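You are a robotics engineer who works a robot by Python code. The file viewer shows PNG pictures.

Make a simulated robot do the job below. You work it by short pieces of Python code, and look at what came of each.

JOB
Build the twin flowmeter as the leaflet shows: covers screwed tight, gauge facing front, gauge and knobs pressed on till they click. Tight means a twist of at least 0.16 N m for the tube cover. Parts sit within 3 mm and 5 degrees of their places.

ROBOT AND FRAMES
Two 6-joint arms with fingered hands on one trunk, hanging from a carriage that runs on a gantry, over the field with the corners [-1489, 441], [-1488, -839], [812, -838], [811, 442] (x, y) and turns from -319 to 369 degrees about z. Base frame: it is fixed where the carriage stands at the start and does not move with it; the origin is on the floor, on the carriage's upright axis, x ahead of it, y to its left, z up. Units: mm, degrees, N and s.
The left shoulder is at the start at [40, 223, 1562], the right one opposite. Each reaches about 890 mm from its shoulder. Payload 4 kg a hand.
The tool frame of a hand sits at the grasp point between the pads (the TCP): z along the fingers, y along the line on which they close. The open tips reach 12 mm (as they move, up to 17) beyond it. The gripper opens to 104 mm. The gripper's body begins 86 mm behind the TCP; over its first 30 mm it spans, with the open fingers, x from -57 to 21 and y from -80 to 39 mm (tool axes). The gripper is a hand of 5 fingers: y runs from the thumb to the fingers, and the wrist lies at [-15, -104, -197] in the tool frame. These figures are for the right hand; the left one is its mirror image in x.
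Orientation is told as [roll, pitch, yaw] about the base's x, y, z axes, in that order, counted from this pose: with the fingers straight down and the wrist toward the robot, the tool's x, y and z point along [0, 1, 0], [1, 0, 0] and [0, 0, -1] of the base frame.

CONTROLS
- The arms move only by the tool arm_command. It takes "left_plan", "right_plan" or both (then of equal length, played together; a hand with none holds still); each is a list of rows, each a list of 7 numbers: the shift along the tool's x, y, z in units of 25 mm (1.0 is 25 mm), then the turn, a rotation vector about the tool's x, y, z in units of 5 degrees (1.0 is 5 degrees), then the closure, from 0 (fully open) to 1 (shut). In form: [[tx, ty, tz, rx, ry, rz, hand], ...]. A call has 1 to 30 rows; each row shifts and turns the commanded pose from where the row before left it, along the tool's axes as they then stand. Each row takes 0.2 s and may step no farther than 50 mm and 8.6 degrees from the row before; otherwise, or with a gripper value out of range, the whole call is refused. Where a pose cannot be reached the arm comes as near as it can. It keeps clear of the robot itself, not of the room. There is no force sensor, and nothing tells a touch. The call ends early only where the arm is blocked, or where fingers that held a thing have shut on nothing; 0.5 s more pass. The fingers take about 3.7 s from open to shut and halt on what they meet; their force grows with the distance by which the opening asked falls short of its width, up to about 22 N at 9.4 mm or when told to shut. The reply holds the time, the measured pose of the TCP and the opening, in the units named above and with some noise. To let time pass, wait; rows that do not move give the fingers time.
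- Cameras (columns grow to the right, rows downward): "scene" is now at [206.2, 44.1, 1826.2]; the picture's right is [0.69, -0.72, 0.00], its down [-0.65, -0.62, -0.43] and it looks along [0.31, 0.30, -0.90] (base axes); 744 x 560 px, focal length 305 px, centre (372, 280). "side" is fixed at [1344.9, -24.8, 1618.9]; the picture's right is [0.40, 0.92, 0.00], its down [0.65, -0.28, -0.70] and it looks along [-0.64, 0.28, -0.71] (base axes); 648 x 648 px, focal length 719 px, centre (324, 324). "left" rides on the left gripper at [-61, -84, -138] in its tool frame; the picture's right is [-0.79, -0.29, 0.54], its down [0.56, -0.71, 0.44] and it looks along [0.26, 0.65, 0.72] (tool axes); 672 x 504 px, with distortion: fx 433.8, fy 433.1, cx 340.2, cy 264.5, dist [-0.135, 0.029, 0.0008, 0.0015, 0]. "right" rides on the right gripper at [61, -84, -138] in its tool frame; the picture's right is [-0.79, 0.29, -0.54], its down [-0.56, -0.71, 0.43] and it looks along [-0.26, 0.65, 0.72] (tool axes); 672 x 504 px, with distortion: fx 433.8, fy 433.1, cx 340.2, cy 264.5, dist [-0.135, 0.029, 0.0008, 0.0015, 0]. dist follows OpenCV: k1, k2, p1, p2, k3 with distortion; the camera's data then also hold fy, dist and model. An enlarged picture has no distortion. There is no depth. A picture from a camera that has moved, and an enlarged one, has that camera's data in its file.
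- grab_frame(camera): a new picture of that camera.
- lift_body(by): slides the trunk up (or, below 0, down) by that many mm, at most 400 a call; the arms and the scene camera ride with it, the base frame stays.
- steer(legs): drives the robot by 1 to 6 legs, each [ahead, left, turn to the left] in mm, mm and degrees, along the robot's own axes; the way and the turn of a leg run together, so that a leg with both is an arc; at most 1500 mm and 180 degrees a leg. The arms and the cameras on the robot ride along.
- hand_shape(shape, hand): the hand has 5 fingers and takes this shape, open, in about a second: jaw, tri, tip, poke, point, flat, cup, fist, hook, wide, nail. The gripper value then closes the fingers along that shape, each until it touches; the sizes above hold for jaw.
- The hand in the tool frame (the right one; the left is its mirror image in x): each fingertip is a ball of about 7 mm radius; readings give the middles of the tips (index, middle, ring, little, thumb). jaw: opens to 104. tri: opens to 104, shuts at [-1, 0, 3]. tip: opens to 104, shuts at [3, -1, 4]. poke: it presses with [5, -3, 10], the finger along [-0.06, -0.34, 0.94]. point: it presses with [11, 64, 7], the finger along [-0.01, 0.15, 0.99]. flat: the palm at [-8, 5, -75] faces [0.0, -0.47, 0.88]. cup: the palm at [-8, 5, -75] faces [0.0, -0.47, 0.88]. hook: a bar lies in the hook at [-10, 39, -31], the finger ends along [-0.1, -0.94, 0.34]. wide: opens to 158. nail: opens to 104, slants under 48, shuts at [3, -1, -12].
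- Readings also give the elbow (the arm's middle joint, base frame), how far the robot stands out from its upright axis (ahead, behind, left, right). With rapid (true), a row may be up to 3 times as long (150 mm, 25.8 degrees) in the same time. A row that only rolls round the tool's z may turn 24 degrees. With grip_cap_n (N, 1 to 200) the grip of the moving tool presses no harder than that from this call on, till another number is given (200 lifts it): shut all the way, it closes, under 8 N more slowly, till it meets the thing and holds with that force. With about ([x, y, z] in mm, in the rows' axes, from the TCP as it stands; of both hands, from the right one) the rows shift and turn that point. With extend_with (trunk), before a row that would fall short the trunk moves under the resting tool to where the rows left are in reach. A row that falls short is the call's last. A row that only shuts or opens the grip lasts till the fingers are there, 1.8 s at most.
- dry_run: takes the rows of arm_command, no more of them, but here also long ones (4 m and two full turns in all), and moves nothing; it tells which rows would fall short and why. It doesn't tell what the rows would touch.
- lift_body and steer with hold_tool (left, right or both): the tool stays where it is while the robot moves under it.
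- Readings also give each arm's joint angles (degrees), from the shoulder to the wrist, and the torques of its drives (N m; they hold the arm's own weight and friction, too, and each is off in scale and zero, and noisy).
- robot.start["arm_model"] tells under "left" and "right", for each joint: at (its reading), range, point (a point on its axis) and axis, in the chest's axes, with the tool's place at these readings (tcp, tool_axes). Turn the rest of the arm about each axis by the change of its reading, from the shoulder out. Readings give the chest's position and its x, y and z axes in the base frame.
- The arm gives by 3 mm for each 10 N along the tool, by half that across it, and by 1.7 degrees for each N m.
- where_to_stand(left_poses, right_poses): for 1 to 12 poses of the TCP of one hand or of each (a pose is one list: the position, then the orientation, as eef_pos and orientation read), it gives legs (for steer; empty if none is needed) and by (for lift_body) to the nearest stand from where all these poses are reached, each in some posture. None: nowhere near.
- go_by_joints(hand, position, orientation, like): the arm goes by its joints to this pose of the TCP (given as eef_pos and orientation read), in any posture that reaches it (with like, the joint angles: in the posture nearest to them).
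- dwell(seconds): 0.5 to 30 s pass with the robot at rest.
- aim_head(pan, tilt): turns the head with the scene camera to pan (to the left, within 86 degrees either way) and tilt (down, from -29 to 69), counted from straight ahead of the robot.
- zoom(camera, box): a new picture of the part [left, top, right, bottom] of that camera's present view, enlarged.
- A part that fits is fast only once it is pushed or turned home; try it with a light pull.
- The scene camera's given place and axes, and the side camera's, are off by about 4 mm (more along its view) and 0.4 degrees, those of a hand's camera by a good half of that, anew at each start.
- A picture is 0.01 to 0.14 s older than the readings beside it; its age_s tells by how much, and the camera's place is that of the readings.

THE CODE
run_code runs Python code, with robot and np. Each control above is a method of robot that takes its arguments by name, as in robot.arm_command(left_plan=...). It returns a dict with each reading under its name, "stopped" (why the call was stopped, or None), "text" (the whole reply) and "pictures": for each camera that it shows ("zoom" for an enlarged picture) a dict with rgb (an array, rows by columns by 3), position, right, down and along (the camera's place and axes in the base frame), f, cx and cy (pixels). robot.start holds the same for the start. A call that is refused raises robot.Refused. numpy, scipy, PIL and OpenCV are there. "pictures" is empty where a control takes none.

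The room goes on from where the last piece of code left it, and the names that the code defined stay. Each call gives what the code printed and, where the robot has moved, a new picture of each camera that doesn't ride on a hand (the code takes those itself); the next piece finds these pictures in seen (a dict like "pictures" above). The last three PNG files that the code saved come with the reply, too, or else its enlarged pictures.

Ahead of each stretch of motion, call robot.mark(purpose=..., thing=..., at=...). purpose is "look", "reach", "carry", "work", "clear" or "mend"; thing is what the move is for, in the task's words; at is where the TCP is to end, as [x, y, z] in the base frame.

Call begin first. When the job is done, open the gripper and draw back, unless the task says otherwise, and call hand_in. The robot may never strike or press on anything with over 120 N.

Request:
begin()

```text
The code runs in /workdir/runs/start0.
clock: 0.0
left_eef_pos: [368.7, 334.3, 1127.3]
left_orientation: [-0.1, 0.0, 0.1]
left_gripper_width: 103.6
left_shape: jaw
left_fingertips: [[-11.3, 58.0, 2.9], [10.2, 58.9, 3.7], [30.7, 59.4, 0.0], [55.6, 55.4, -18.2], [0.0, -59.6, 1.8]]
left_joint angles: [-21.2, 23.4, 0.0, 129.9, 12.9, -70.0, 15.8]
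left_joint torques: [3.58, 6.14, -0.33, 6.58, -0.94, 0.84, 0.08]
left_elbow: [-45.1, 359.5, 1255.8]
right_eef_pos: [601.4, -40.8, 1017.2]
right_orientation: [-0.4, -0.1, -0.5]
right_gripper_width: 103.5
right_shape: jaw
right_fingertips: [[10.9, 57.9, 2.6], [-10.3, 58.9, 4.2], [-31.4, 59.2, -0.1], [-55.1, 53.6, -18.6], [-0.8, -58.9, 1.8]]
right_joint angles: [22.8, -12.2, 0.0, 63.9, 163.9, 50.5, -172.5]
right_joint torques: [11.26, -5.23, -2.63, 7.59, 0.75, -1.01, 0.04]
right_elbow: [197.3, -147.8, 1264.2]
trunk travel left (down, up): [-735.0, 65.0]
robot x, y, heading: [2.6, -0.6, -0.0]
stands out: [678.0, 114.0, 429.0, 289.0]
chest position: [-0.3, -0.4, 1562.1]
chest axes: [[1.0, 0.0, 0.0], [0.0, 1.0, 0.0], [0.0, 0.0, 1.0]]
head pan, tilt: [43.6, 64.6]
at 0 s; pictures: scene, side
```

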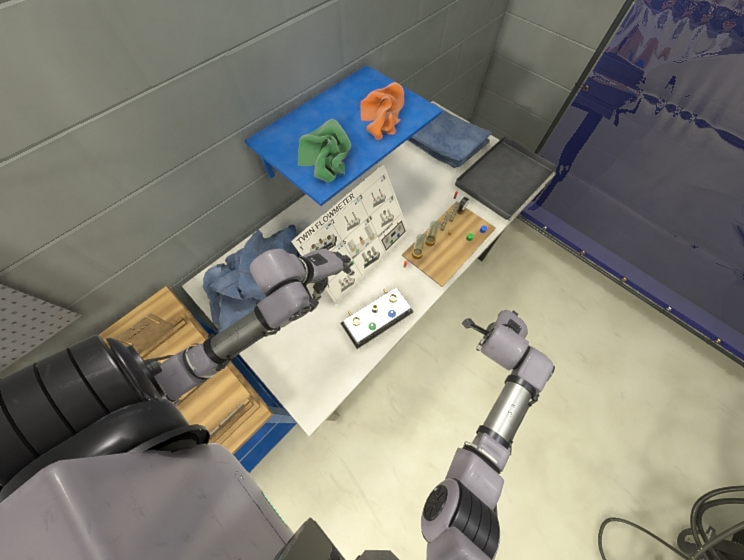

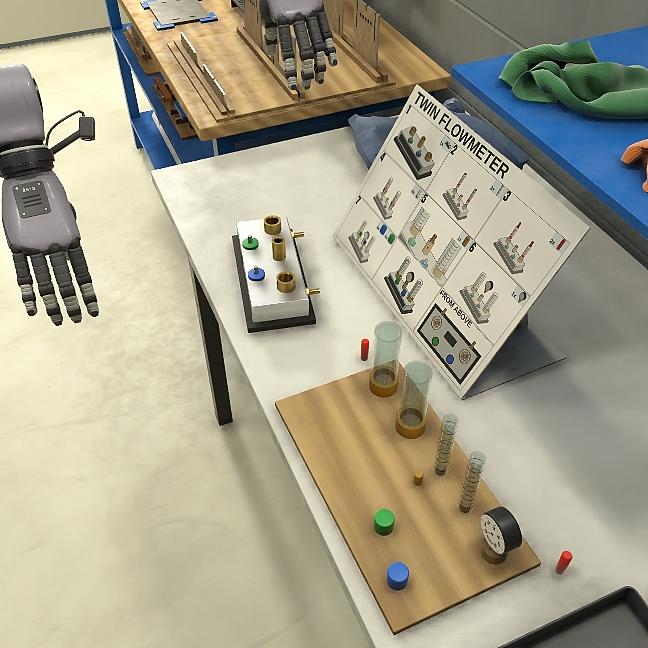

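```python
from PIL import Image
import json
def save(p,name):
    Image.fromarray(p['rgb']).save(name)
print(robot.start.keys())
print(json.dumps(robot.start['arm_model']))
r=robot.zoom(camera='side',box=[325,70,605,400])
print(r['text']); print({k:v for k,v in r['pictures']['zoom'].items() if k!='rgb'}, r['pictures']['zoom']['rgb'].shape)
save(r['pictures']['zoom'],'a.png')
r=robot.zoom(camera='scene',box=[285,160,425,310])
save(r['pictures']['zoom'],'b.png')
```

```text
dict_keys(['stopped', 'text', 'clock', 'left_eef_pos', 'left_orientation', 'left_gripper_width', 'left_shape', 'left_fingertips', 'left_joint angles', 'left_joint torques', 'left_elbow', 'right_eef_pos', 'right_orientation', 'right_gripper_width', 'right_shape', 'right_fingertips', 'right_joint angles', 'right_joint torques', 'right_elbow', 'trunk travel left (down, up)', 'robot x, y, heading', 'stands out', 'chest position', 'chest axes', 'head pan, tilt', 'pictures', 'arm_model'])
{"left": {"at": [-21.22, 23.44, 0.0, 129.89, 12.86, -69.96, 15.76], "range": [[-66.0, 170.0], [-23.0, 147.0], [0.0, 0.0], [2.0, 144.0], [-164.0, 164.0], [-115.0, 115.0], [-172.0, 172.0]], "point": [[40.0, 152.3, 0.0], [40.0, 223.0, 0.0], [5.7, 264.1, -88.3], [-46.1, 359.9, -305.3], [56.0, 343.9, -305.4], [264.6, 350.5, -238.3], [297.7, 350.5, -282.2]], "axis": [[0.0, -1.0, 0.0], [0.9322, 0.0, -0.362], [0.0, 0.0, 0.0], [-0.144, -0.9175, -0.3708], [-0.9282, 0.2551, -0.2708], [-0.2167, -0.9624, -0.1638], [-0.6021, -0.0003, 0.7984]], "slides": [false, false, false, false, false, false, false], "tcp": [369.1, 335.6, -435.5], "tool_axes": [[-0.0001, 1.0, 0.0002], [1.0, 0.0001, 0.0004], [0.0004, 0.0002, -1.0]]}, "right": {"at": [22.82, -12.2, 0.0, 63.92, 163.86, 50.48, -172.46], "range": [[-66.0, 170.0], [-23.0, 147.0], [0.0, 0.0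], [2.0, 144.0], [-164.0, 164.0], [-115.0, 115.0], [-172.0, 172.0]], "point": [[40.0, -152.4, 0.0], [40.0, -223.0, 0.0], [79.1, -201.2, -93.0], [198.3, -150.2, -298.3], [294.7, -135.3, -332.6], [497.5, -53.7, -348.0], [530.6, -54.3, -391.9]], "axis": [[0.0, -1.0, 0.0], [-0.9217, 0.0, -0.3878], [0.0, 0.0, 0.0], [0.082, -0.9774, -0.1948], [0.9945, 0.0929, -0.0478], [-0.0968, 0.9917, -0.0851], [0.6024, -0.0097, -0.7981]], "slides": [false, false, false, false, false, false, false], "tcp": [602.2, -40.8, -545.2], "tool_axes": [[0.0081, 0.9999, -0.0061], [1.0, -0.0081, 0.0009], [0.0008, -0.0061, -1.0]]}}
1.96 times; it has an f, cx and cy of its own
{'position': array([1344.9,  -24.8, 1618.9]), 'right': array([0.3976, 0.9175, 0.    ]), 'down': array([ 0.6546, -0.2837, -0.7007]), 'along': array([-0.6429,  0.2786, -0.7135]), 'f': 1411.7, 'cx': 47.1, 'cy': 498.8, 'age_s': 0.017} (648, 648, 3)
at 0 s; pictures: a.png, b.png
```

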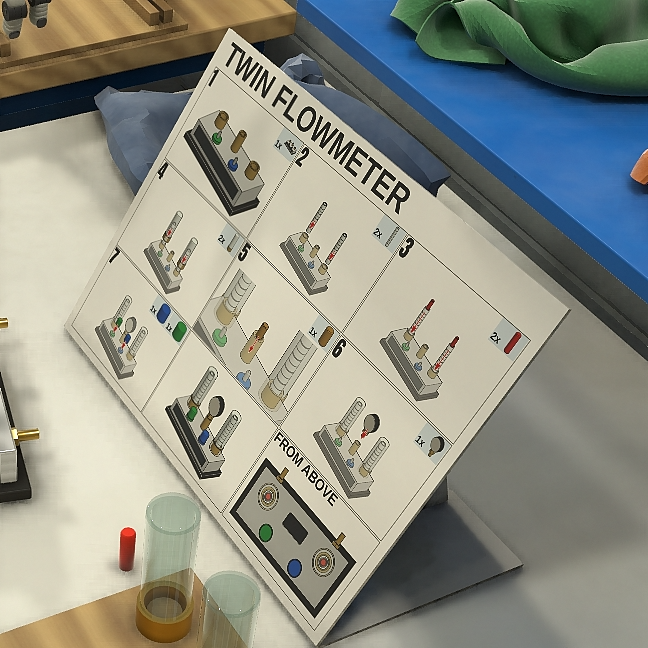

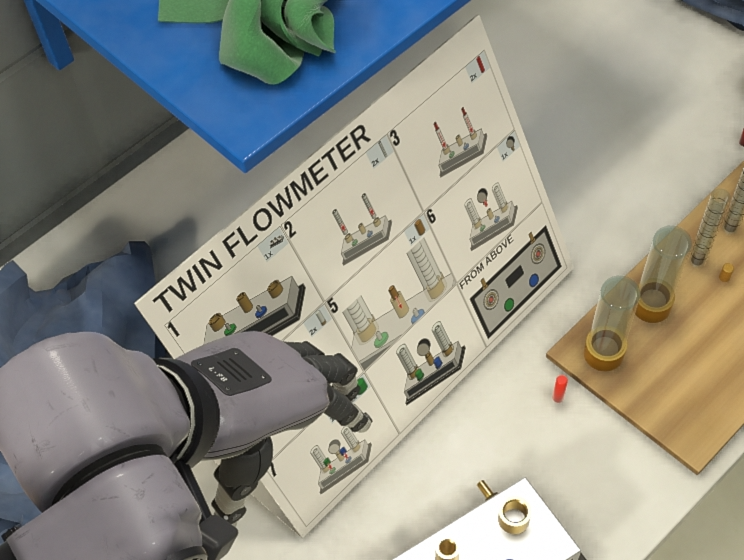

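```python
import cv2
def Z(cam,box):
    return robot.zoom(camera=cam,box=[float(b) for b in box])['pictures']['zoom']
def ray(p,u,v):
    if 'dist' in p and p.get('dist') is not None:
        K=np.array([[p['f'],0,p['cx']],[0,p.get('fy',p['f']),p['cy']],[0,0,1]])
        x,y=cv2.undistortPoints(np.array([[[u,v]]],float),K,np.array(p['dist'],float))[0,0]
    else:
        x=(u-p['cx'])/p['f'];y=(v-p['cy'])/p['f']
    d=np.array(p['along'])+x*np.array(p['right'])+y*np.array(p['down'])
    return np.array(p['position'],float),d/np.linalg.norm(d)
def proj(p,P):
    P=np.atleast_2d(np.array(P,float))-p['position']
    z=P@p['along'];x=P@p['right']/z;y=P@p['down']/z
    if p.get('dist') is not None:
        k1,k2,p1,p2,k3=p['dist'];r2=x*x+y*y;s=1+k1*r2+k2*r2*r2+k3*r2**3
        x,y=x*s+2*p1*x*y+p2*(r2+2*x*x),y*s+p1*(r2+2*y*y)+2*p2*x*y
    return np.squeeze(np.stack([p['cx']+p['f']*x,p['cy']+p.get('fy',p['f'])*y],1))
def tri(*obs):
    A=np.zeros((3,3));b=np.zeros(3);rs=[ray(*o) for o in obs]
    for o,d in rs:
        M=np.eye(3)-np.outer(d,d);A+=M;b+=M@o
    X=np.linalg.solve(A,b)
    return X.round(1),[round(float(np.linalg.norm(np.cross(X-o,d))),1) for o,d in rs]
def onz(p,u,v,z):
    o,d=ray(p,u,v);return (o+d*(z-o[2])/d[2]).round(1)
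side0=robot.start['pictures']['side'];scene0=robot.start['pictures']['scene']
def mosaic(cam,base,box,s=6):
    l,t,r,b=box;H,W=base['rgb'].shape[:2]
    out=np.zeros((int((b-t)*s),int((r-l)*s),3),np.uint8)
    tw,th=W/s,H/s
    P=dict(base);P['f']=base['f']*s;P['cx']=(base['cx']-l)*s;P['cy']=(base['cy']-t)*s
    for y in np.arange(t,b,th-2):
        for x in np.arange(l,r,tw-2):
            x=min(x,W-tw);yy=min(y,H-th)
            z=Z(cam,[x,yy,x+tw,yy+th])
            k=P['f']/z['f']
            M=np.array([[k,0,P['cx']-k*z['cx']],[0,k,P['cy']-k*z['cy']]])
            cv2.warpAffine(z['rgb'],M,(out.shape[1],out.shape[0]),out,borderMode=cv2.BORDER_TRANSPARENT)
    P['rgb']=out
    return P
ML=mosaic('side',side0,[325,75,605,405])
k=6/1.9634
def c(u,v): return [(u-47.1)/1411.7*ML['f']+ML['cx'],(v-498.8)/1411.7*ML['f']+ML['cy']]
src=np.float32([c(229,28),c(569,310),c(318,645),c(65,326)])
Hh=cv2.getPerspectiveTransform(src,np.float32([[0,0],[2000,0],[2000,1500],[0,1500]]))
L=cv2.warpPerspective(ML['rgb'],Hh,(2000,1500),flags=cv2.INTER_CUBIC)
Image.fromarray(L[150:640]).save('a.png');Image.fromarray(L[580:1060]).save('b.png');Image.fromarray(L[1000:]).save('c.png')
```

```text
at 0 s; pictures: a.png, b.png, c.png
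```

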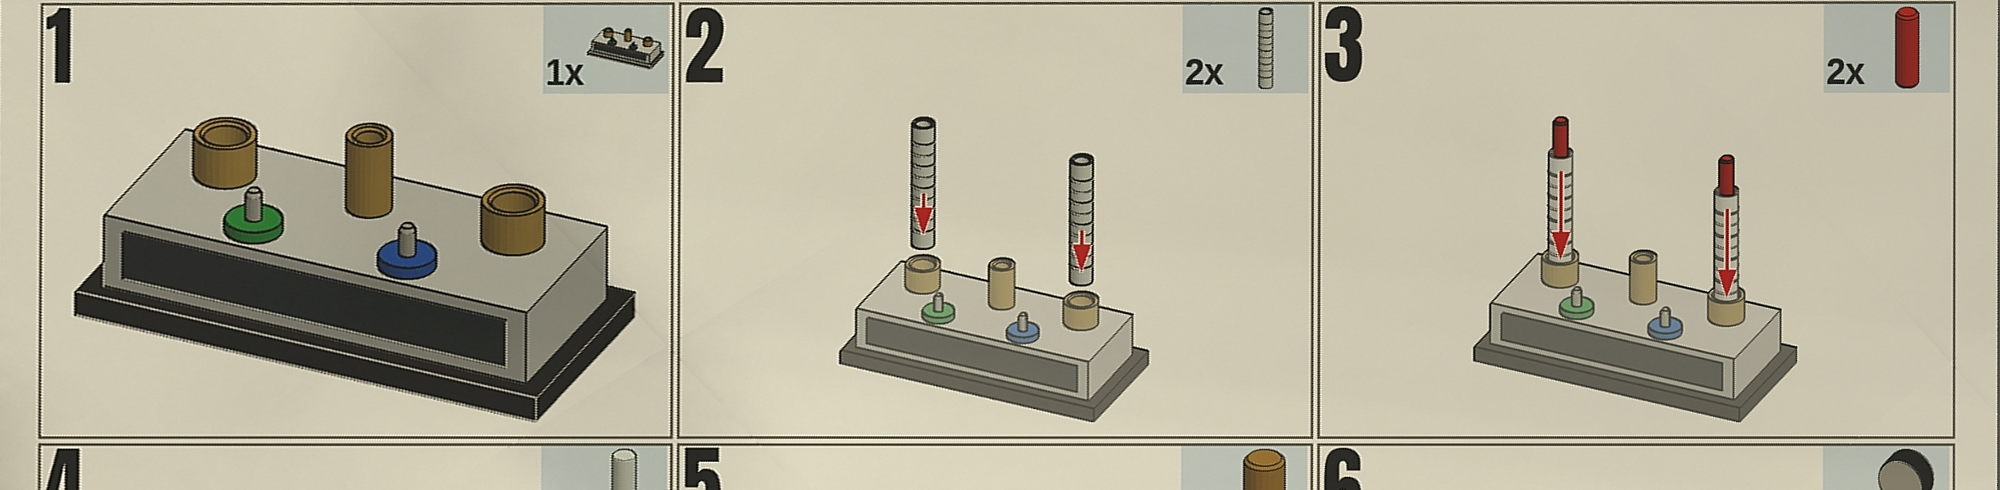

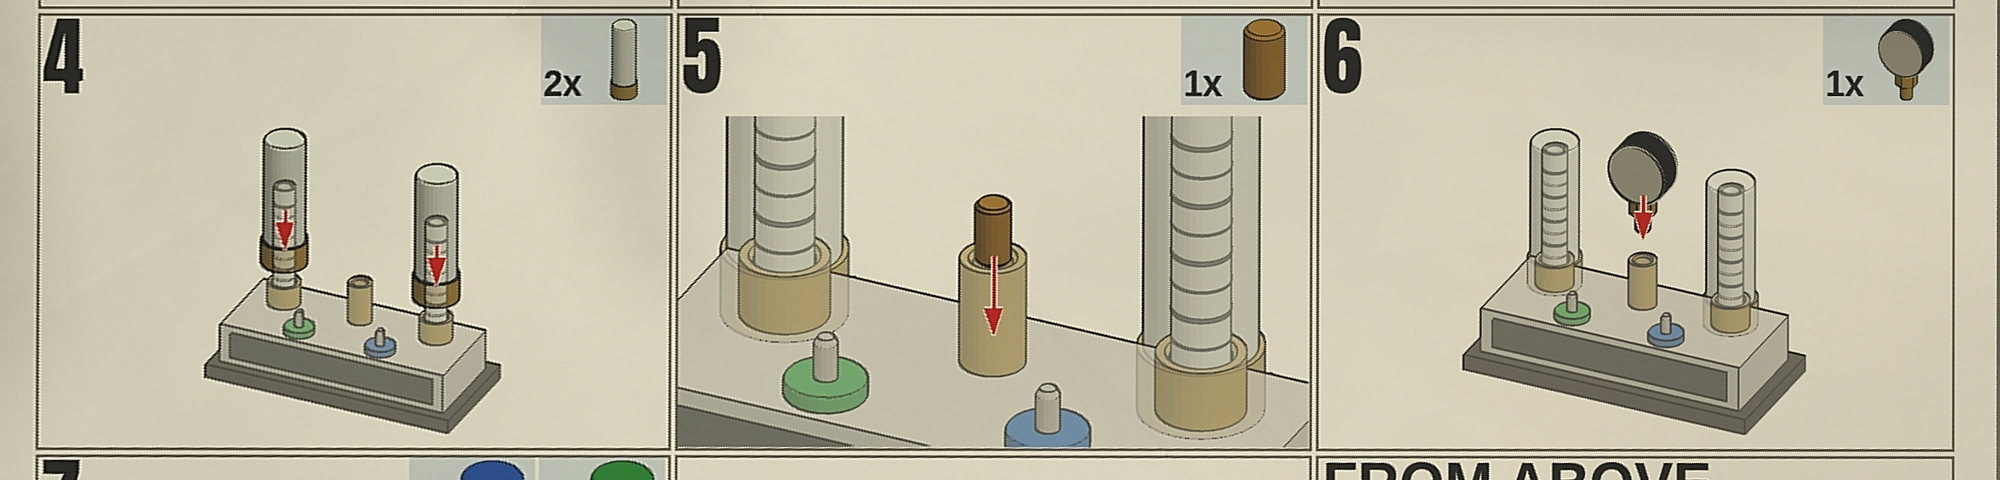

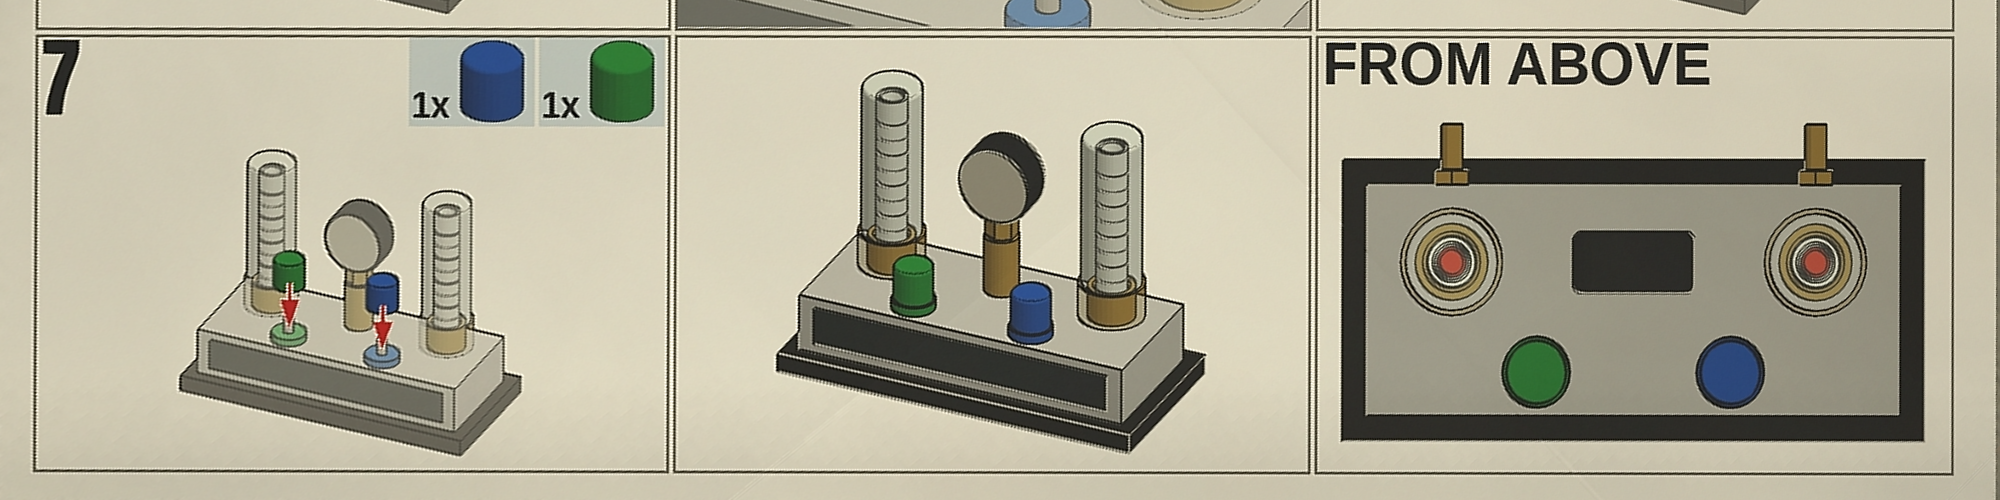

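```python
SB=mosaic('side',side0,[220,200,330,340]);save(SB,'a.png')
SP=mosaic('side',side0,[345,310,590,605]);save(SP,'b.png')
CB=mosaic('scene',scene0,[335,185,505,355]);save(CB,'c.png')
```

```text
at 0 s; pictures: a.png, b.png, c.png
```

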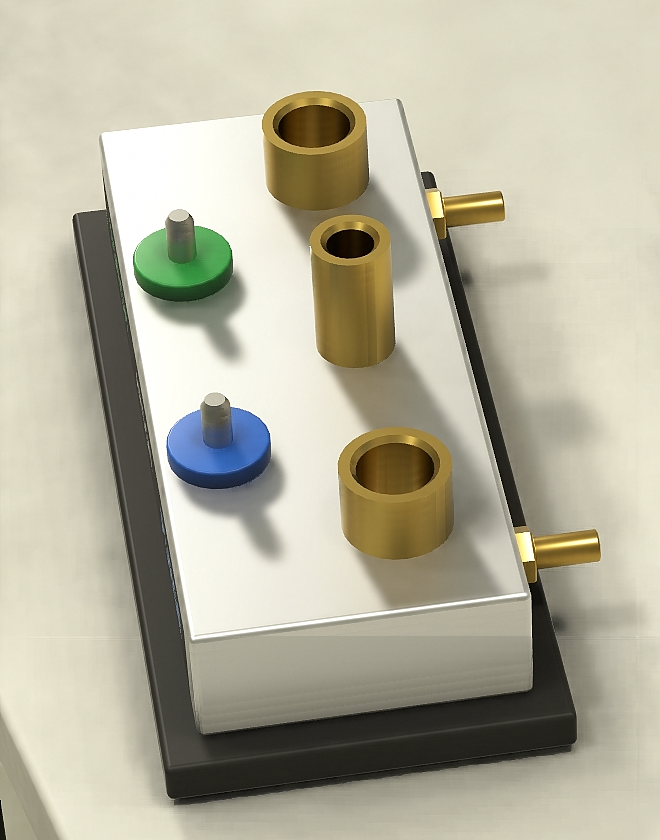

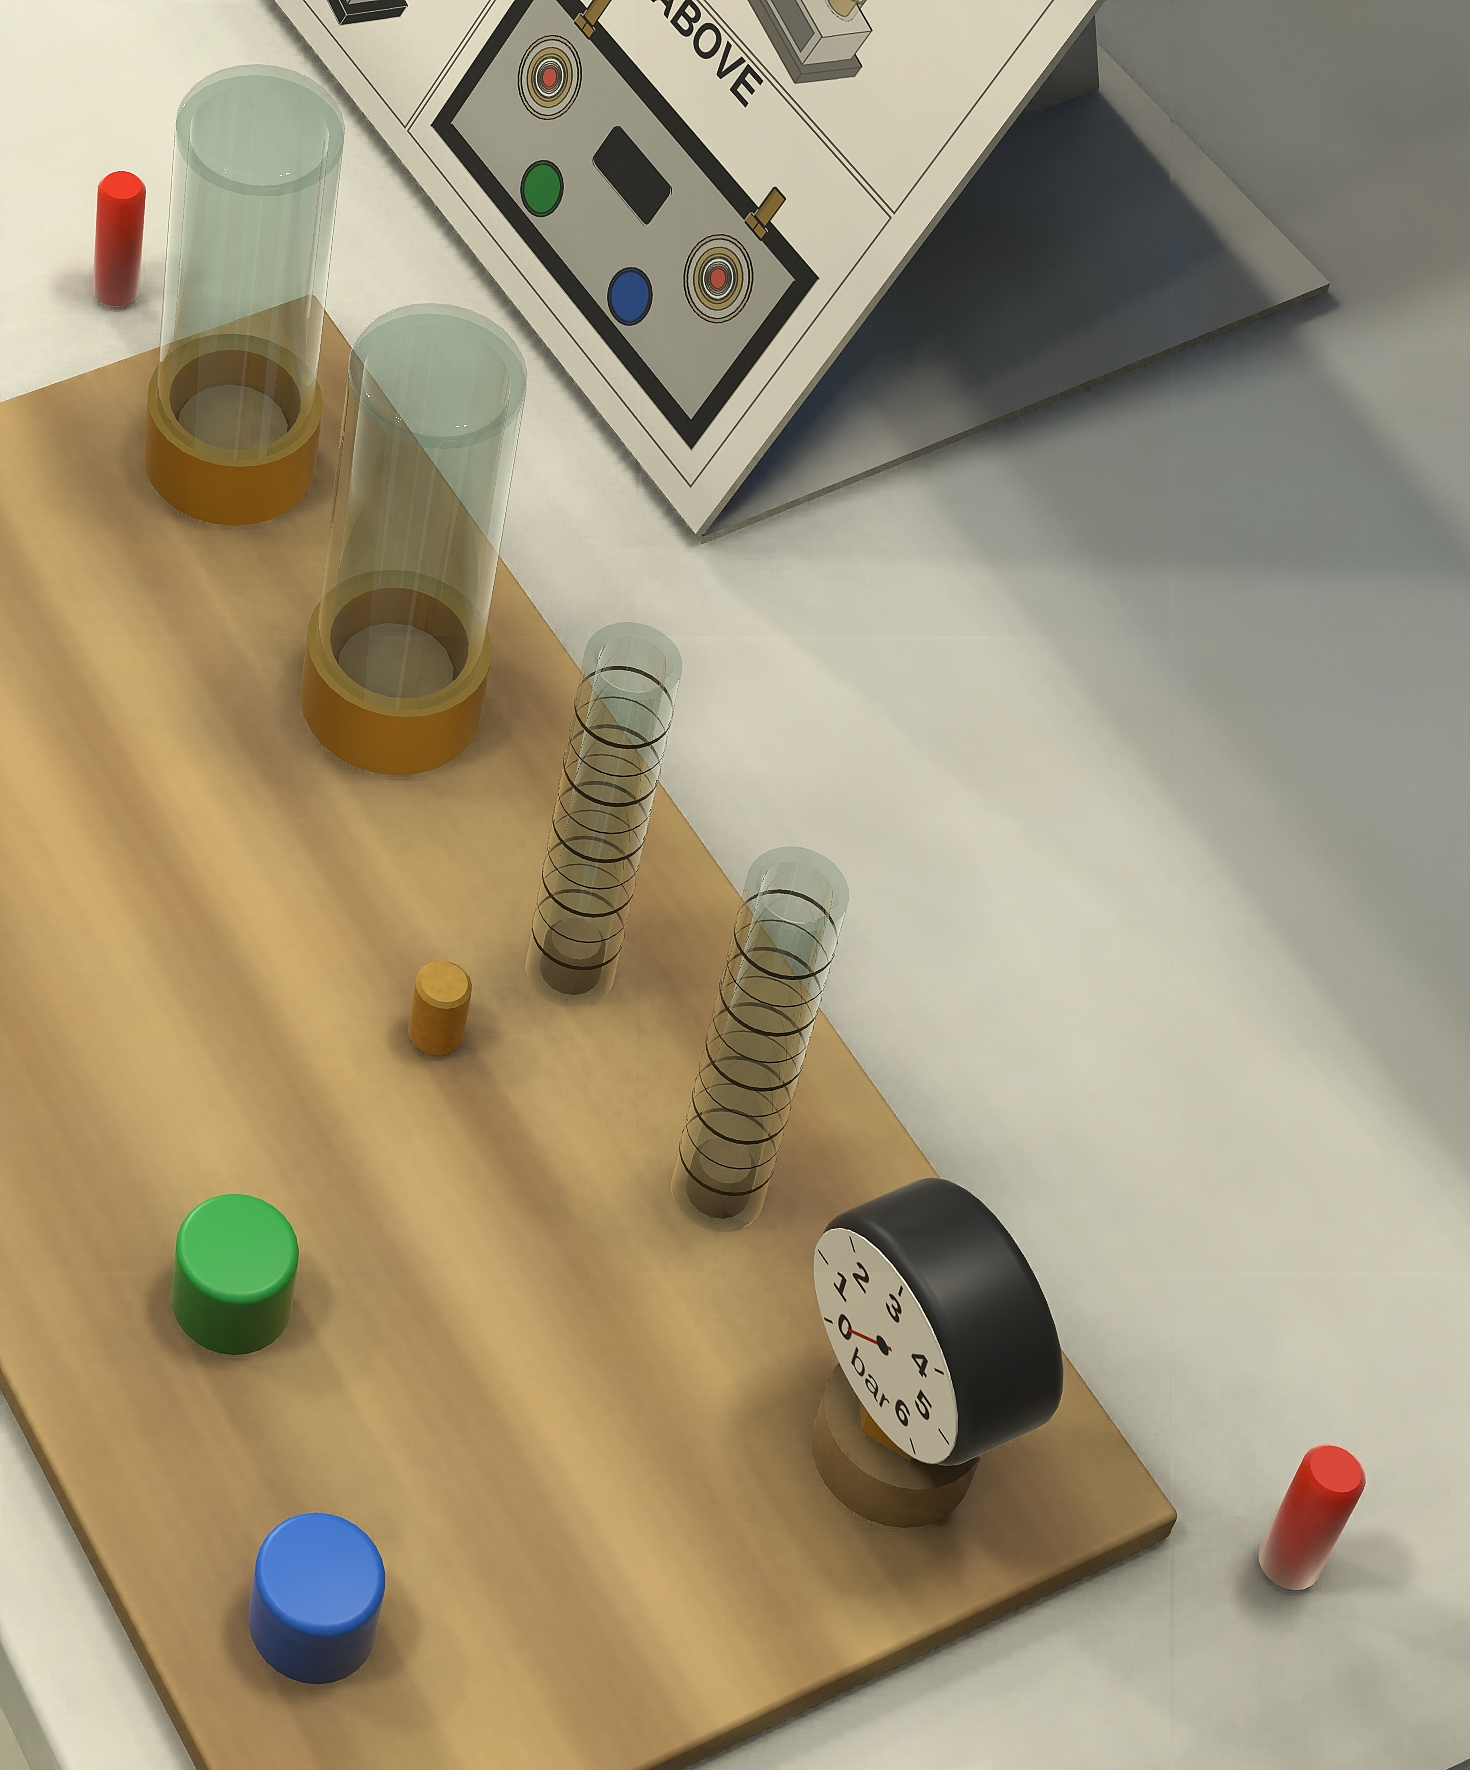

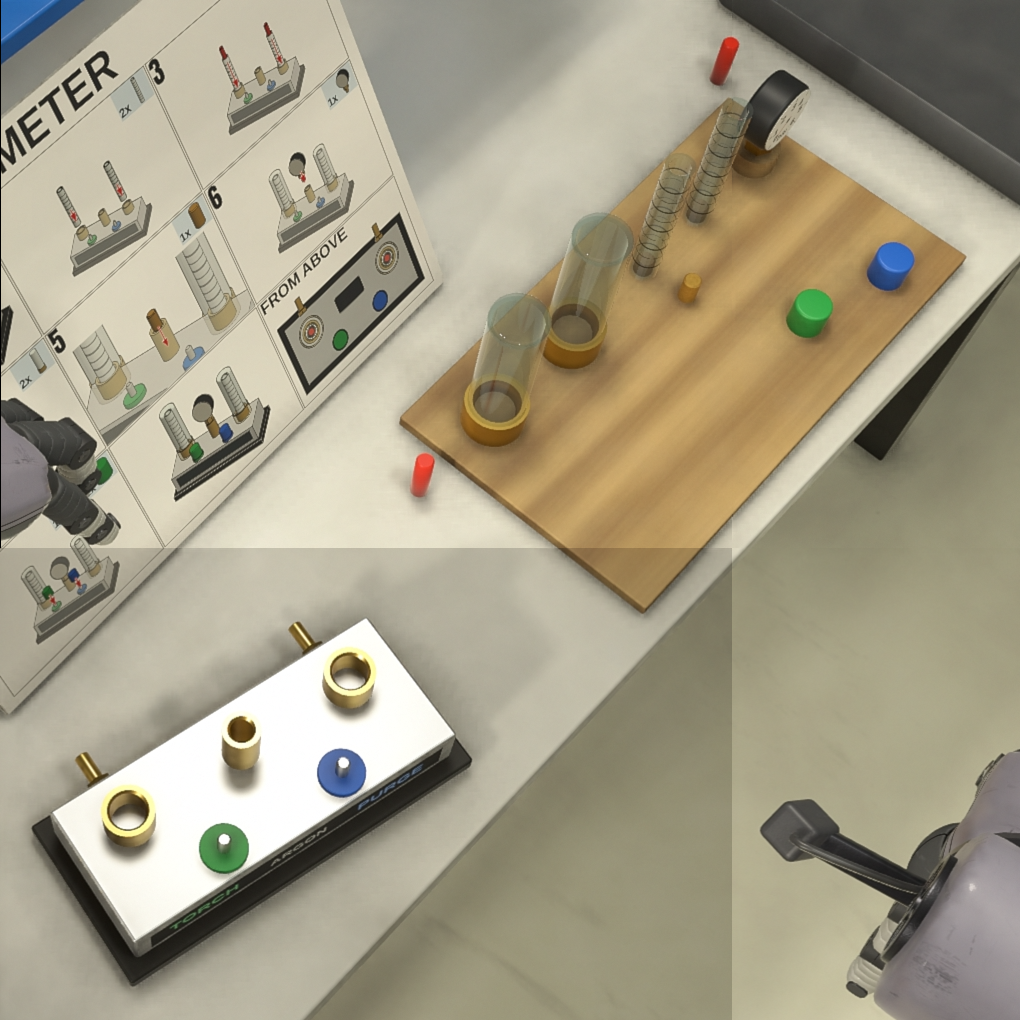

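```python
obs={
'sockL':((SB,314.5,123.5),(CB,128.5,811)),
'sockM':((SB,350,241),(CB,241,730)),
'sockR':((SB,395,465),(CB,349,673)),
'stemG':((SB,179,215.5),(CB,223.5,840)),
'stemB':((SB,215,400),(CB,343,764)),
'bodyFL':((SB,100,133),(CB,137,945)),
'bodyBL':((SB,400,98),(CB,52,815)),
'bodyFR':((SB,192,639),(CB,454,736)),
'bodyBR':((SB,529,595),(CB,367,618)),
'fl1':((SP,121.5,185),(CB,424.5,461)),
'fl2':((SP,1335,1469),(CB,730,43)),
'cov1':((SP,260,125),(CB,517,318)),
'cov2':((SP,437,371),(CB,603,236)),
'tub1':((SP,633,662),(CB,679,166)),
'tub2':((SP,797,890),(CB,736,110)),
'filt':((SP,443,982),(CB,692,281)),
'knG':((SP,237,1245),(CB,812,305)),
'knB':((SP,320,1570),(CB,895,257)),
'board1':((SP,313,295),(CB,400,421)),
'board2':((SP,1178,1515),(CB,729,98)),
}
for k,o in obs.items(): print(k,tri(*o))
for cam in ['left','right']:
    r=robot.grab_frame(camera=cam);p=r['pictures'][cam];save(p,cam+'.png');print({k:v for k,v in p.items() if k!='rgb'})
```

```text
sockL (array([396.6, 293.1, 860.7]), [3.9, 3.9])
sockM (array([469.2, 277.1, 876.4]), [3.8, 3.8])
sockR (array([541.4, 261. , 859.4]), [3.4, 3.4])
stemG (array([420.7, 243.9, 860.4]), [4.2, 4.2])
stemB (array([498.4, 226.4, 859.8]), [3.8, 3.8])
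bodyFL (array([350.3, 241.9, 840.1]), [3.7, 3.7])
bodyBL (array([369.5, 328.6, 840.2]), [3.2, 3.2])
bodyFR (array([561.4, 196. , 838.2]), [3.7, 3.7])
bodyBR (array([581.8, 281.7, 839.3]), [3.0, 3.0])
fl1 (array([689.8, 329.5, 828.8]), [2.7, 2.7])
fl2 (array([1092.8,  397.1,  824.9]), [0.3, 0.3])
cov1 (array([757.5, 327.8, 915.8]), [2.8, 2.8])
cov2 (array([838.4, 328.4, 916.1]), [2.1, 2.1])
tub1 (array([917.8, 330.4, 908.4]), [1.3, 1.3])
tub2 (array([978. , 331.7, 907.7]), [1.0, 1.0])
filt (array([920.5, 295.2, 816. ]), [1.7, 1.7])
knG (array([959.4, 226.2, 816.3]), [2.3, 2.3])
knB (array([1028.6,  209. ,  816.3]), [2.0, 2.0])
board1 (array([717.2, 370.9, 796.4]), [1.6, 1.6])
board2 (array([1078.7,  378. ,  794.6]), [0.3, 0.3])
{'position': array([ 284.5,  276. , 1264.3]), 'right': array([-0.287 , -0.7883, -0.5443]), 'down': array([-0.7052,  0.5584, -0.437 ]), 'along': array([ 0.6484,  0.2585, -0.7161]), 'f': 433.8, 'cx': 340.2, 'cy': 264.5, 'fy': 433.1, 'dist': array([-0.135 ,  0.029 ,  0.0008,  0.0015,  0.    ]), 'model': 'radial', 'age_s': 0.019}
{'position': array([ 518.1,   22.7, 1154.8]), 'right': array([ 0.2824, -0.7878,  0.5473]), 'down': array([-0.7091, -0.5557, -0.4341]), 'along': array([ 0.6462, -0.2655, -0.7156]), 'f': 433.8, 'cx': 340.2, 'cy': 264.5, 'fy': 433.1, 'dist': array([-0.135 ,  0.029 ,  0.0008,  0.0015,  0.    ]), 'model': 'radial', 'age_s': 0.04}
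at 0 s; pictures: left.png, right.png
```

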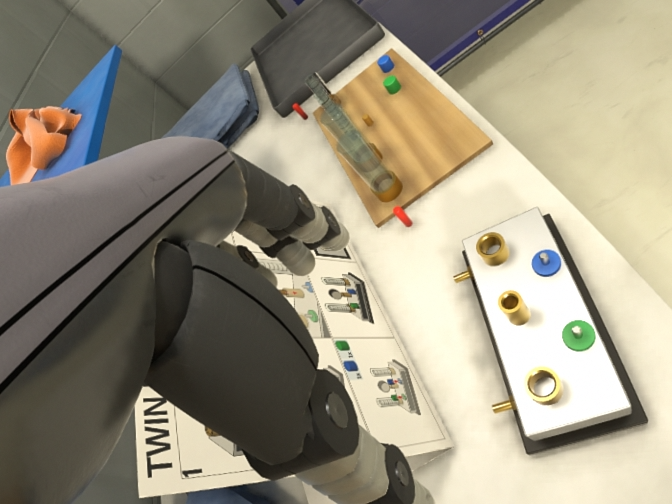

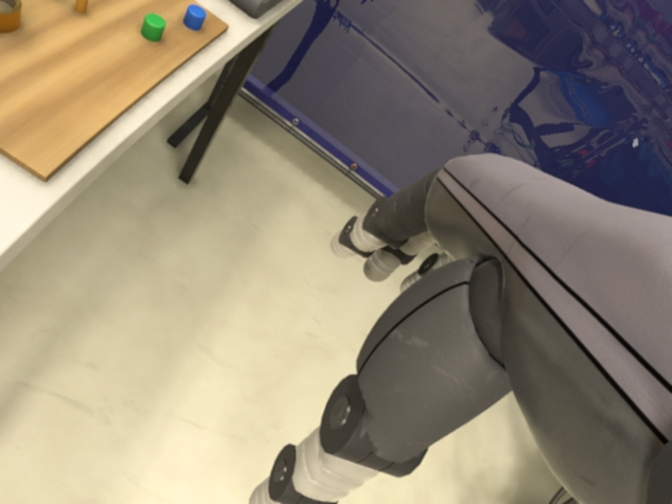

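```python
A1=Z('side',[325,70,605,400]);B1=Z('scene',[285,160,425,310])
for n,a,b in [('leafTL',(229,28),(135,302)),('leafTR',(569,310),(479,16)),('leafBR',(318,645),(570,270)),('leafBL',(65,326),(304,533)),('shelfFL',(297,-8),(245,166))]:
    print(n,tri((A1,*a),(B1,*b)))
print('shelfFR',onz(scene0,440,111,1130))
print('table edge',onz(scene0,309,434,788),onz(scene0,500,233,788))
print('tray',onz(scene0,455,182,805),onz(scene0,507,219,805))
rs=[robot.grab_frame(camera='right') for i in range(12)]
print(rs[0].keys())
print(rs[0]['text'])
H1=Z('side',[0,90,130,340]);save(H1,'a.png')
H2=Z('scene',[450,295,570,385]);save(H2,'b.png')
H3=Z('scene',[245,225,365,315]);save(H3,'c.png')
```

```text
leafTL (array([ 397.7,  552.9, 1059.4]), [3.3, 3.3])
leafTR (array([ 815.2,  570.1, 1056. ]), [0.5, 0.5])
leafBR (array([818.7, 425.1, 789.9]), [1.2, 1.2])
leafBL (array([406. , 405.1, 799.3]), [5.0, 5.0])
shelfFL (array([ 512.8,  534.5, 1142.8]), [0.1, 0.1])
shelfFR [1070.9  546.6 1130. ]
table edge [ 57.  166.1 788. ] [1075.6  154.5  788. ]
tray [1151.5  444.1  805. ] [1139.1  170.3  805. ]
dict_keys(['stopped', 'text', 'taken', 'pictures'])
taken
at 0 s; pictures: a.png, b.png, c.png
```

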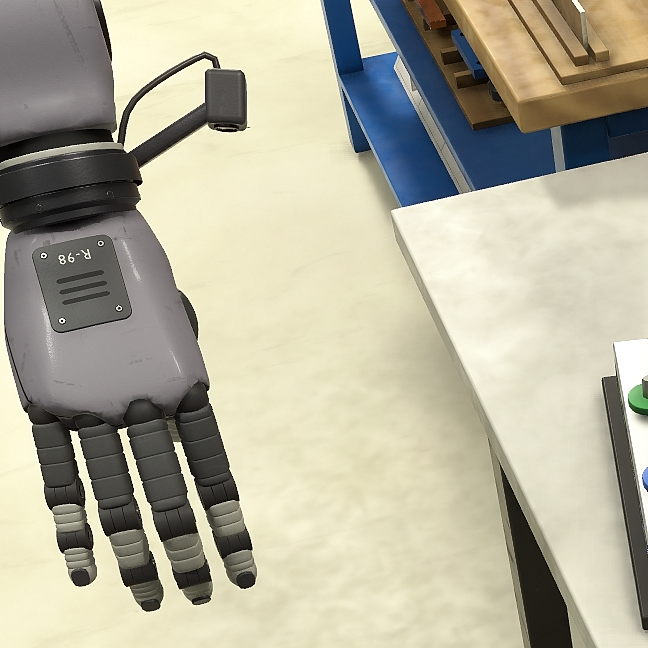

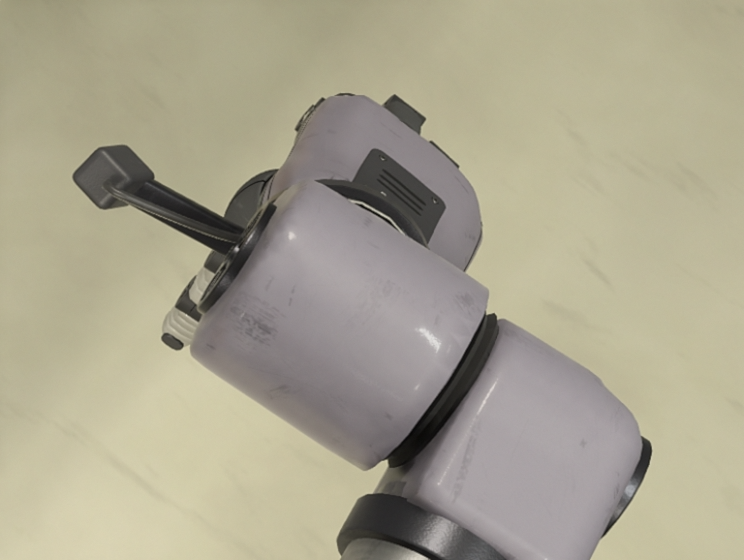

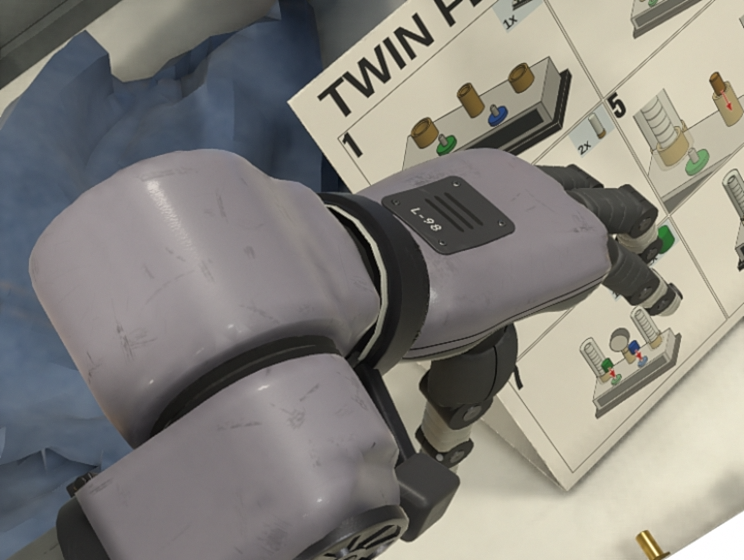

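```python
from scipy.spatial.transform import Rotation as Rot, Slerp
from scipy.optimize import least_squares
np.set_printoptions(suppress=True,precision=2,linewidth=160)
R0=np.array([[0,1,0],[1,0,0],[0,0,-1.]]).T
def ori2R(o): return Rot.from_euler('xyz',o,degrees=True).as_matrix()@R0
def R2ori(R): return Rot.from_matrix(R@R0.T).as_euler('xyz',degrees=True)
def Rz(a): return Rot.from_euler('z',a,degrees=True).as_matrix()
def rv(v): return Rot.from_rotvec(np.radians(v)).as_matrix()
AM=robot.start['arm_model'];J=[0,1,3,4,5,6]
def rod(a,t):
    K=np.array([[0,-a[2],a[1]],[a[2],0,-a[0]],[-a[1],a[0],0]]);return np.eye(3)+np.sin(t)*K+(1-np.cos(t))*K@K
def fk(h,q,pts=False):
    m=AM[h];R=np.eye(3);t=np.zeros(3);P=[]
    for i in J:
        a=np.array(m['axis'][i]);a/=np.linalg.norm(a);p=np.array(m['point'][i])
        P.append(R@p+t)
        Ri=rod(a,np.radians(q[i]-m['at'][i]));t=t+R@(p-Ri@p);R=R@Ri
    o=(R@np.array(m['tcp'])+t,R@np.array(m['tool_axes']).T)
    return o+(np.array(P),) if pts else o
def ik(h,p,R,stand,q0=None):
    x,y,hd,z=stand;Rc=Rz(hd);pc=Rc.T@(np.array(p)-[x,y,z]);Rt=Rc.T@R
    rg=np.array(AM[h]['range'])[J]
    if q0 is None:q0=[10,15,0,80,0,-40,0]
    def full(v):
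        q=np.zeros(7);q[J]=v;return q
    def f(v):
        a,b=fk(h,full(v));return np.r_[a-pc,200*Rot.from_matrix(b@Rt.T).as_rotvec()]
    s=least_squares(f,np.clip(np.array(q0,float)[J],rg[:,0]+.1,rg[:,1]-.1),bounds=(rg[:,0],rg[:,1]),max_nfev=60)
    return full(s.x),float(np.linalg.norm(s.fun)),float(np.min(np.minimum(s.x-rg[:,0],rg[:,1]-s.x)))
T={'tub1':[918,330,895],'fl2':[1093,397,820],'fl1':[690,330,820],'knB':[1028,209,812],'sL':[397,293,950],'sR':[541,261,950],'sLhi':[397,293,1090],'stG':[420,244,865]}
for stand in [(450,-250,90,1500),(400,-200,80,1500),(350,-150,65,1500),(400,-100,60,1560)]:
    print(stand)
    for n,p in T.items():
        ok=[]
        for sg in (1,-1):
            q=None
            for yw in range(0,200,20):
                q2,e,m=ik('right',p,ori2R([0,0,stand[2]+sg*yw]),stand,q)
                if e>1 or m<2:break
                q=q2;ok.append(stand[2]+sg*yw)
                if yw==0:qq=q
        print(' ',n,(min(ok),max(ok),qq.round()) if ok else None)
```

```text
(450, -250, 90, 1500)
  tub1 (30, 90, array([ 30.,  20.,   0.,  39.,  34., -37., -26.]))
  fl2 None
  fl1 (70, 110, array([ 29.,  -3.,   0.,  26.,  -9., -18.,   8.]))
  knB None
  sL None
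  sR None
  sLhi None
  stG None
(400, -200, 80, 1500)
  tub1 (40, 80, array([ 35.,  14.,   0.,  33.,  26., -33., -22.]))
  fl2 None
  fl1 (60, 100, array([ 26.,  -7.,   0.,  28., -21., -19.,  19.]))
  knB None
  sL None
  sR None
  sLhi None
  stG None
(350, -150, 65, 1500)
  tub1 None
  fl2 None
  fl1 None
  knB None
  sL None
  sR None
  sLhi None
  stG None
(400, -100, 60, 1560)
  tub1 None
  fl2 None
  fl1 None
  knB None
  sL None
  sR None
  sLhi None
  stG None
at 0 s; pictures: none, as the robot has not moved
```

```python
from scipy.spatial import cKDTree
W=np.array([-15,-104,-197.])
pts=[];qs=[]
for a in range(-60,110,3):
  for b in range(-19,80,3):
    for c_ in range(10,140,4):
        q=[a,b,0,c_,0,0,0];pts.append(fk('right',q,True)[2][4]);qs.append(q)
pts=np.array(pts);qs=np.array(qs);KD=cKDTree(pts)
d=np.linalg.norm(pts-[40,-223,0],axis=1);print(d.min(),d.max())
T2={'tub1':[918,330,895],'fl2':[1093,397,820],'fl1':[690,330,820],'cov1hi':[757,328,1080],'knB':[1028,209,812],'sL':[397,293,950],'sR':[541,261,950],'sLhi':[397,293,1090],'sRhi':[541,261,1090],'stG':[420,244,865]}
res=[]
for hd in range(0,150,10):
  Rc=Rz(hd)
  ws=np.array([[np.array(p)+ori2R([0,0,hd+dy])@W for dy in (-40,-20,0,20,40)] for p in T2.values()])
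  for x in range(100,800,50):
    for y in range(-300,440,50):
      for z in (1350,1400,1450,1500):
        dd,_=KD.query((ws-[x,y,z])@Rc,distance_upper_bound=80);res.append((dd.min(1).max(),hd,x,y,z))
res.sort();print(np.array(res[:40]))
```

```text
298.89577303362285 658.7972604270235
[[   7.38  120.    550.   -250.   1400.  ]
 [   7.83  140.    750.   -200.   1500.  ]
 [   8.3   130.    700.   -300.   1450.  ]
 [   8.43  130.    700.   -250.   1400.  ]
 [   8.51  140.    700.   -200.   1500.  ]
 [   8.78  130.    700.   -300.   1400.  ]
 [   8.94  130.    750.   -300.   1450.  ]
 [   8.96  140.    750.   -250.   1400.  ]
 [   9.19  130.    650.   -300.   1400.  ]
 [   9.29  130.    700.   -300.   1350.  ]
 [   9.36  140.    750.   -150.   1500.  ]
 [   9.37  130.    750.   -300.   1400.  ]
 [   9.44  130.    700.   -200.   1500.  ]
 [   9.45  140.    750.   -300.   1450.  ]
 [   9.48  130.    750.   -250.   1400.  ]
 [   9.57  140.    750.   -250.   1450.  ]
 [   9.71  130.    750.   -300.   1350.  ]
 [   9.71  140.    750.   -200.   1450.  ]
 [  10.18  130.    650.   -200.   1450.  ]
 [  10.25  130.    750.   -250.   1500.  ]
 [  10.34  140.    750.   -300.   1400.  ]
 [  10.54  140.    750.   -250.   1500.  ]
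 [  10.55  120.    600.   -250.   1400.  ]
 [  10.58  130.    650.   -200.   1500.  ]
 [  10.58  120.    650.   -300.   1350.  ]
 [  10.67  130.    650.   -250.   1450.  ]
 [  10.72  120.    650.   -300.   1400.  ]
 [  10.85  130.    700.   -250.   1450.  ]
 [  10.86  130.    700.   -200.   1450.  ]
 [  11.21  140.    700.   -150.   1500.  ]
 [  11.44  130.    600.   -150.   1500.  ]
 [  11.51  130.    750.   -250.   1450.  ]
 [  11.61  120.    600.   -300.   1350.  ]
 [  12.01  130.    650.   -250.   1400.  ]
 [  12.03  130.    650.   -300.   1350.  ]
 [  12.04  120.    600.   -250.   1350.  ]
 [  12.63  130.    700.   -200.   1400.  ]
 [  12.7   120.    600.   -300.   1400.  ]
 [  12.84  120.    700.   -300.   1450.  ]
 [  13.59  130.    750.   -250.   1350.  ]]
at 0 s; pictures: none, as the robot has not moved
```

```python
AX={h:np.array(AM[h]['axis'])[J]/np.linalg.norm(np.array(AM[h]['axis'])[J],axis=1)[:,None] for h in AM}
PT={h:np.array(AM[h]['point'])[J] for h in AM};AT={h:np.array(AM[h]['at'])[J] for h in AM};RG={h:np.array(AM[h]['range'])[J] for h in AM}
def fkj(h,v):
    R=np.eye(3);t=np.zeros(3);P=np.zeros((6,3));A=np.zeros((6,3))
    for i in range(6):
        p=PT[h][i];P[i]=R@p+t;A[i]=R@AX[h][i]
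        Ri=rod(AX[h][i],np.radians(v[i]-AT[h][i]));t=t+R@(p-Ri@p);R=R@Ri
    e=R@np.array(AM[h]['tcp'])+t
    return e,R@np.array(AM[h]['tool_axes']).T,np.r_[np.cross(A,e-P).T,200*A.T],P
def ik(h,p,R,stand,q0=None):
    x,y,hd,z=stand;Rc=Rz(hd);pc=Rc.T@(np.array(p)-[x,y,z]);Rt=Rc.T@R
    v=np.array([20,15,0,80,0,-50,0] if q0 is None else q0,float)[J]
    for it in range(40):
        a,b,Jm,_=fkj(h,v);e=np.r_[pc-a,200*cv2.Rodrigues(Rt@b.T)[0].ravel()]
        if np.linalg.norm(e)<.05:break
        d=np.degrees(np.linalg.solve(Jm.T@Jm+25*np.eye(6),Jm.T@e));d*=min(1,20/np.abs(d).max())
        v=np.clip(v+d,RG[h][:,0],RG[h][:,1])
    q=np.zeros(7);q[J]=v
    return q,float(np.linalg.norm(e)),float(np.min(np.minimum(v-RG[h][:,0],RG[h][:,1]-v)))
def yawrange(h,p,stand,y0):
    ok=[];qq=None
    for sg in (1,-1):
        q=None
        for yw in range(0,250,10):
            q2,e,m=ik(h,p,ori2R([0,0,y0+sg*yw]),stand,q)
            if e>1 or m<1.5 or (q is not None and np.abs(q2-q).max()>40):break
            q=q2;ok.append(y0+sg*yw)
            if yw==0:qq=q
    return (min(ok),max(ok),qq.round()) if ok else None
for stand in [(350,-200,90,1400),(450,-220,105,1380),(550,-220,120,1400),(550,-170,120,1430),(650,-180,130,1430),(720,-150,140,1470)]:
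    print(stand)
    for n,p in T2.items():
        print(' ',n,yawrange('right',p,stand,stand[2]+(20 if p[0]<600 else -30)))
    print('  left',yawrange('left',[350,280,830],stand,60))
```

```text
(350, -200, 90, 1400)
  tub1 (-20, 120, array([ 14.,  31.,   0.,  69.,  15., -52.,  25.]))
  fl2 None
  fl1 (-30, 170, array([ 10.,   2.,   0.,  72., -20., -51.,  39.]))
  cov1hi (0, 170, array([ 18.,  18.,   0., 109.,   0., -95.,  29.]))
  knB (-20, 90, array([  5.,  40.,   0.,  53.,  38., -31.,  10.]))
  sL None
  sR (90, 180, array([  0., -10.,   0., 114.,   4., -80., -23.]))
  sLhi None
  sRhi (100, 140, array([  14.,  -14.,    0.,  128.,   -1., -107.,  -22.]))
  stG None
  left None
(450, -220, 105, 1380)
  tub1 (-75, 185, array([-16.,  50.,   0.,  93.,  23., -46.,  46.]))
  fl2 None
  fl1 (-65, 235, array([ -1.,   8.,   0.,  89., -13., -56.,  37.]))
  cov1hi (45, 95, array([  2.,  41.,   0., 126.,  18., -95.,  47.]))
  knB (-75, 85, array([-36.,  54.,   0.,  78.,  22., -15.,  53.]))
  sL None
  sR (95, 195, array([ -2.,  -6.,   0., 121.,   7., -84., -20.]))
  sLhi None
  sRhi (105, 125, array([  14.,   -8.,    0.,  134.,    4., -113.,  -18.]))
  stG None
  left None
(550, -220, 120, 1400)
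  tub1 (-20, 100, array([-54.,  70.,   0.,  96.,  -8., -24., 102.]))
  fl2 (0, 100, array([ -9.,  55.,   0.,  44.,  89., -24., -28.]))
  fl1 (-50, 280, array([-12.,  12.,   0.,  94., -11., -51.,  40.]))
  cov1hi None
  knB None
  sL (140, 230, array([ 10., -20.,   0., 100.,  -7., -75., -23.]))
  sR (90, 210, array([ -7.,  -0.,   0., 122.,  12., -80., -19.]))
  sLhi None
  sRhi (110, 200, array([   7.,   -1.,    0.,  137.,   12., -109.,  -13.]))
  stG (140, 260, array([ -1., -20.,   0.,  97.,  -5., -62., -26.]))
  left None
(550, -170, 120, 1430)
  tub1 (-30, 100, array([-54.,  60.,   0.,  97., -15., -24.,  99.]))
  fl2 (90, 100, array([-19.,  54.,   0.,  50.,  94., -17., -28.]))
  fl1 (-50, 280, array([-18.,   8.,   0.,  93., -17., -46.,  43.]))
  cov1hi None
  knB None
  sL None
  sR (120, 220, array([-15.,  -8.,   0., 124.,   7., -75., -24.]))
  sLhi None
  sRhi (130, 200, array([  -2.,  -12.,    0.,  141.,    2., -105.,  -23.]))
  stG None
  left None
(650, -180, 130, 1430)
  tub1 (-10, 110, array([-60.,  59.,   0., 102., -26., -28., 108.]))
  fl2 (100, 130, array([-37.,  48.,   0.,  53., -11.,  12.,  81.]))
  fl1 (-40, 280, array([-17.,   6.,   0.,  93., -19., -46.,  43.]))
  cov1hi None
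  knB None
  sL (150, 290, array([  9., -21.,   0.,  94.,  -7., -69., -22.]))
  sR (120, 230, array([-10.,  -9.,   0., 119.,   6., -75., -24.]))
  sLhi None
  sRhi (140, 200, array([   3.,  -14.,    0.,  136.,    0., -104.,  -23.]))
  stG (150, 290, array([  0., -21.,   0.,  89.,  -7., -55., -24.]))
  left None
(720, -150, 140, 1470)
  tub1 (-20, 130, array([-59.,  43.,   0.,  99., -37., -24., 104.]))
  fl2 (110, 110, array([-49.,  48.,   0.,  71.,  87.,   6., -15.]))
  fl1 (-30, 300, array([-20.,   5.,   0.,  87., -25., -37.,  49.]))
  cov1hi None
  knB None
  sL (140, 270, array([ 10., -15.,   0.,  88.,  -2., -63., -22.]))
  sR (130, 250, array([-12.,  -8.,   0., 114.,   7., -68., -25.]))
  sLhi (160, 220, array([ 16., -21.,   0., 106.,  -8., -87., -23.]))
  sRhi (150, 220, array([ -3., -13.,   0., 133.,   2., -95., -24.]))
  stG (140, 260, array([  3., -17.,   0.,  80.,  -3., -48., -23.]))
  left None
at 0 s; pictures: none, as the robot has not moved
```

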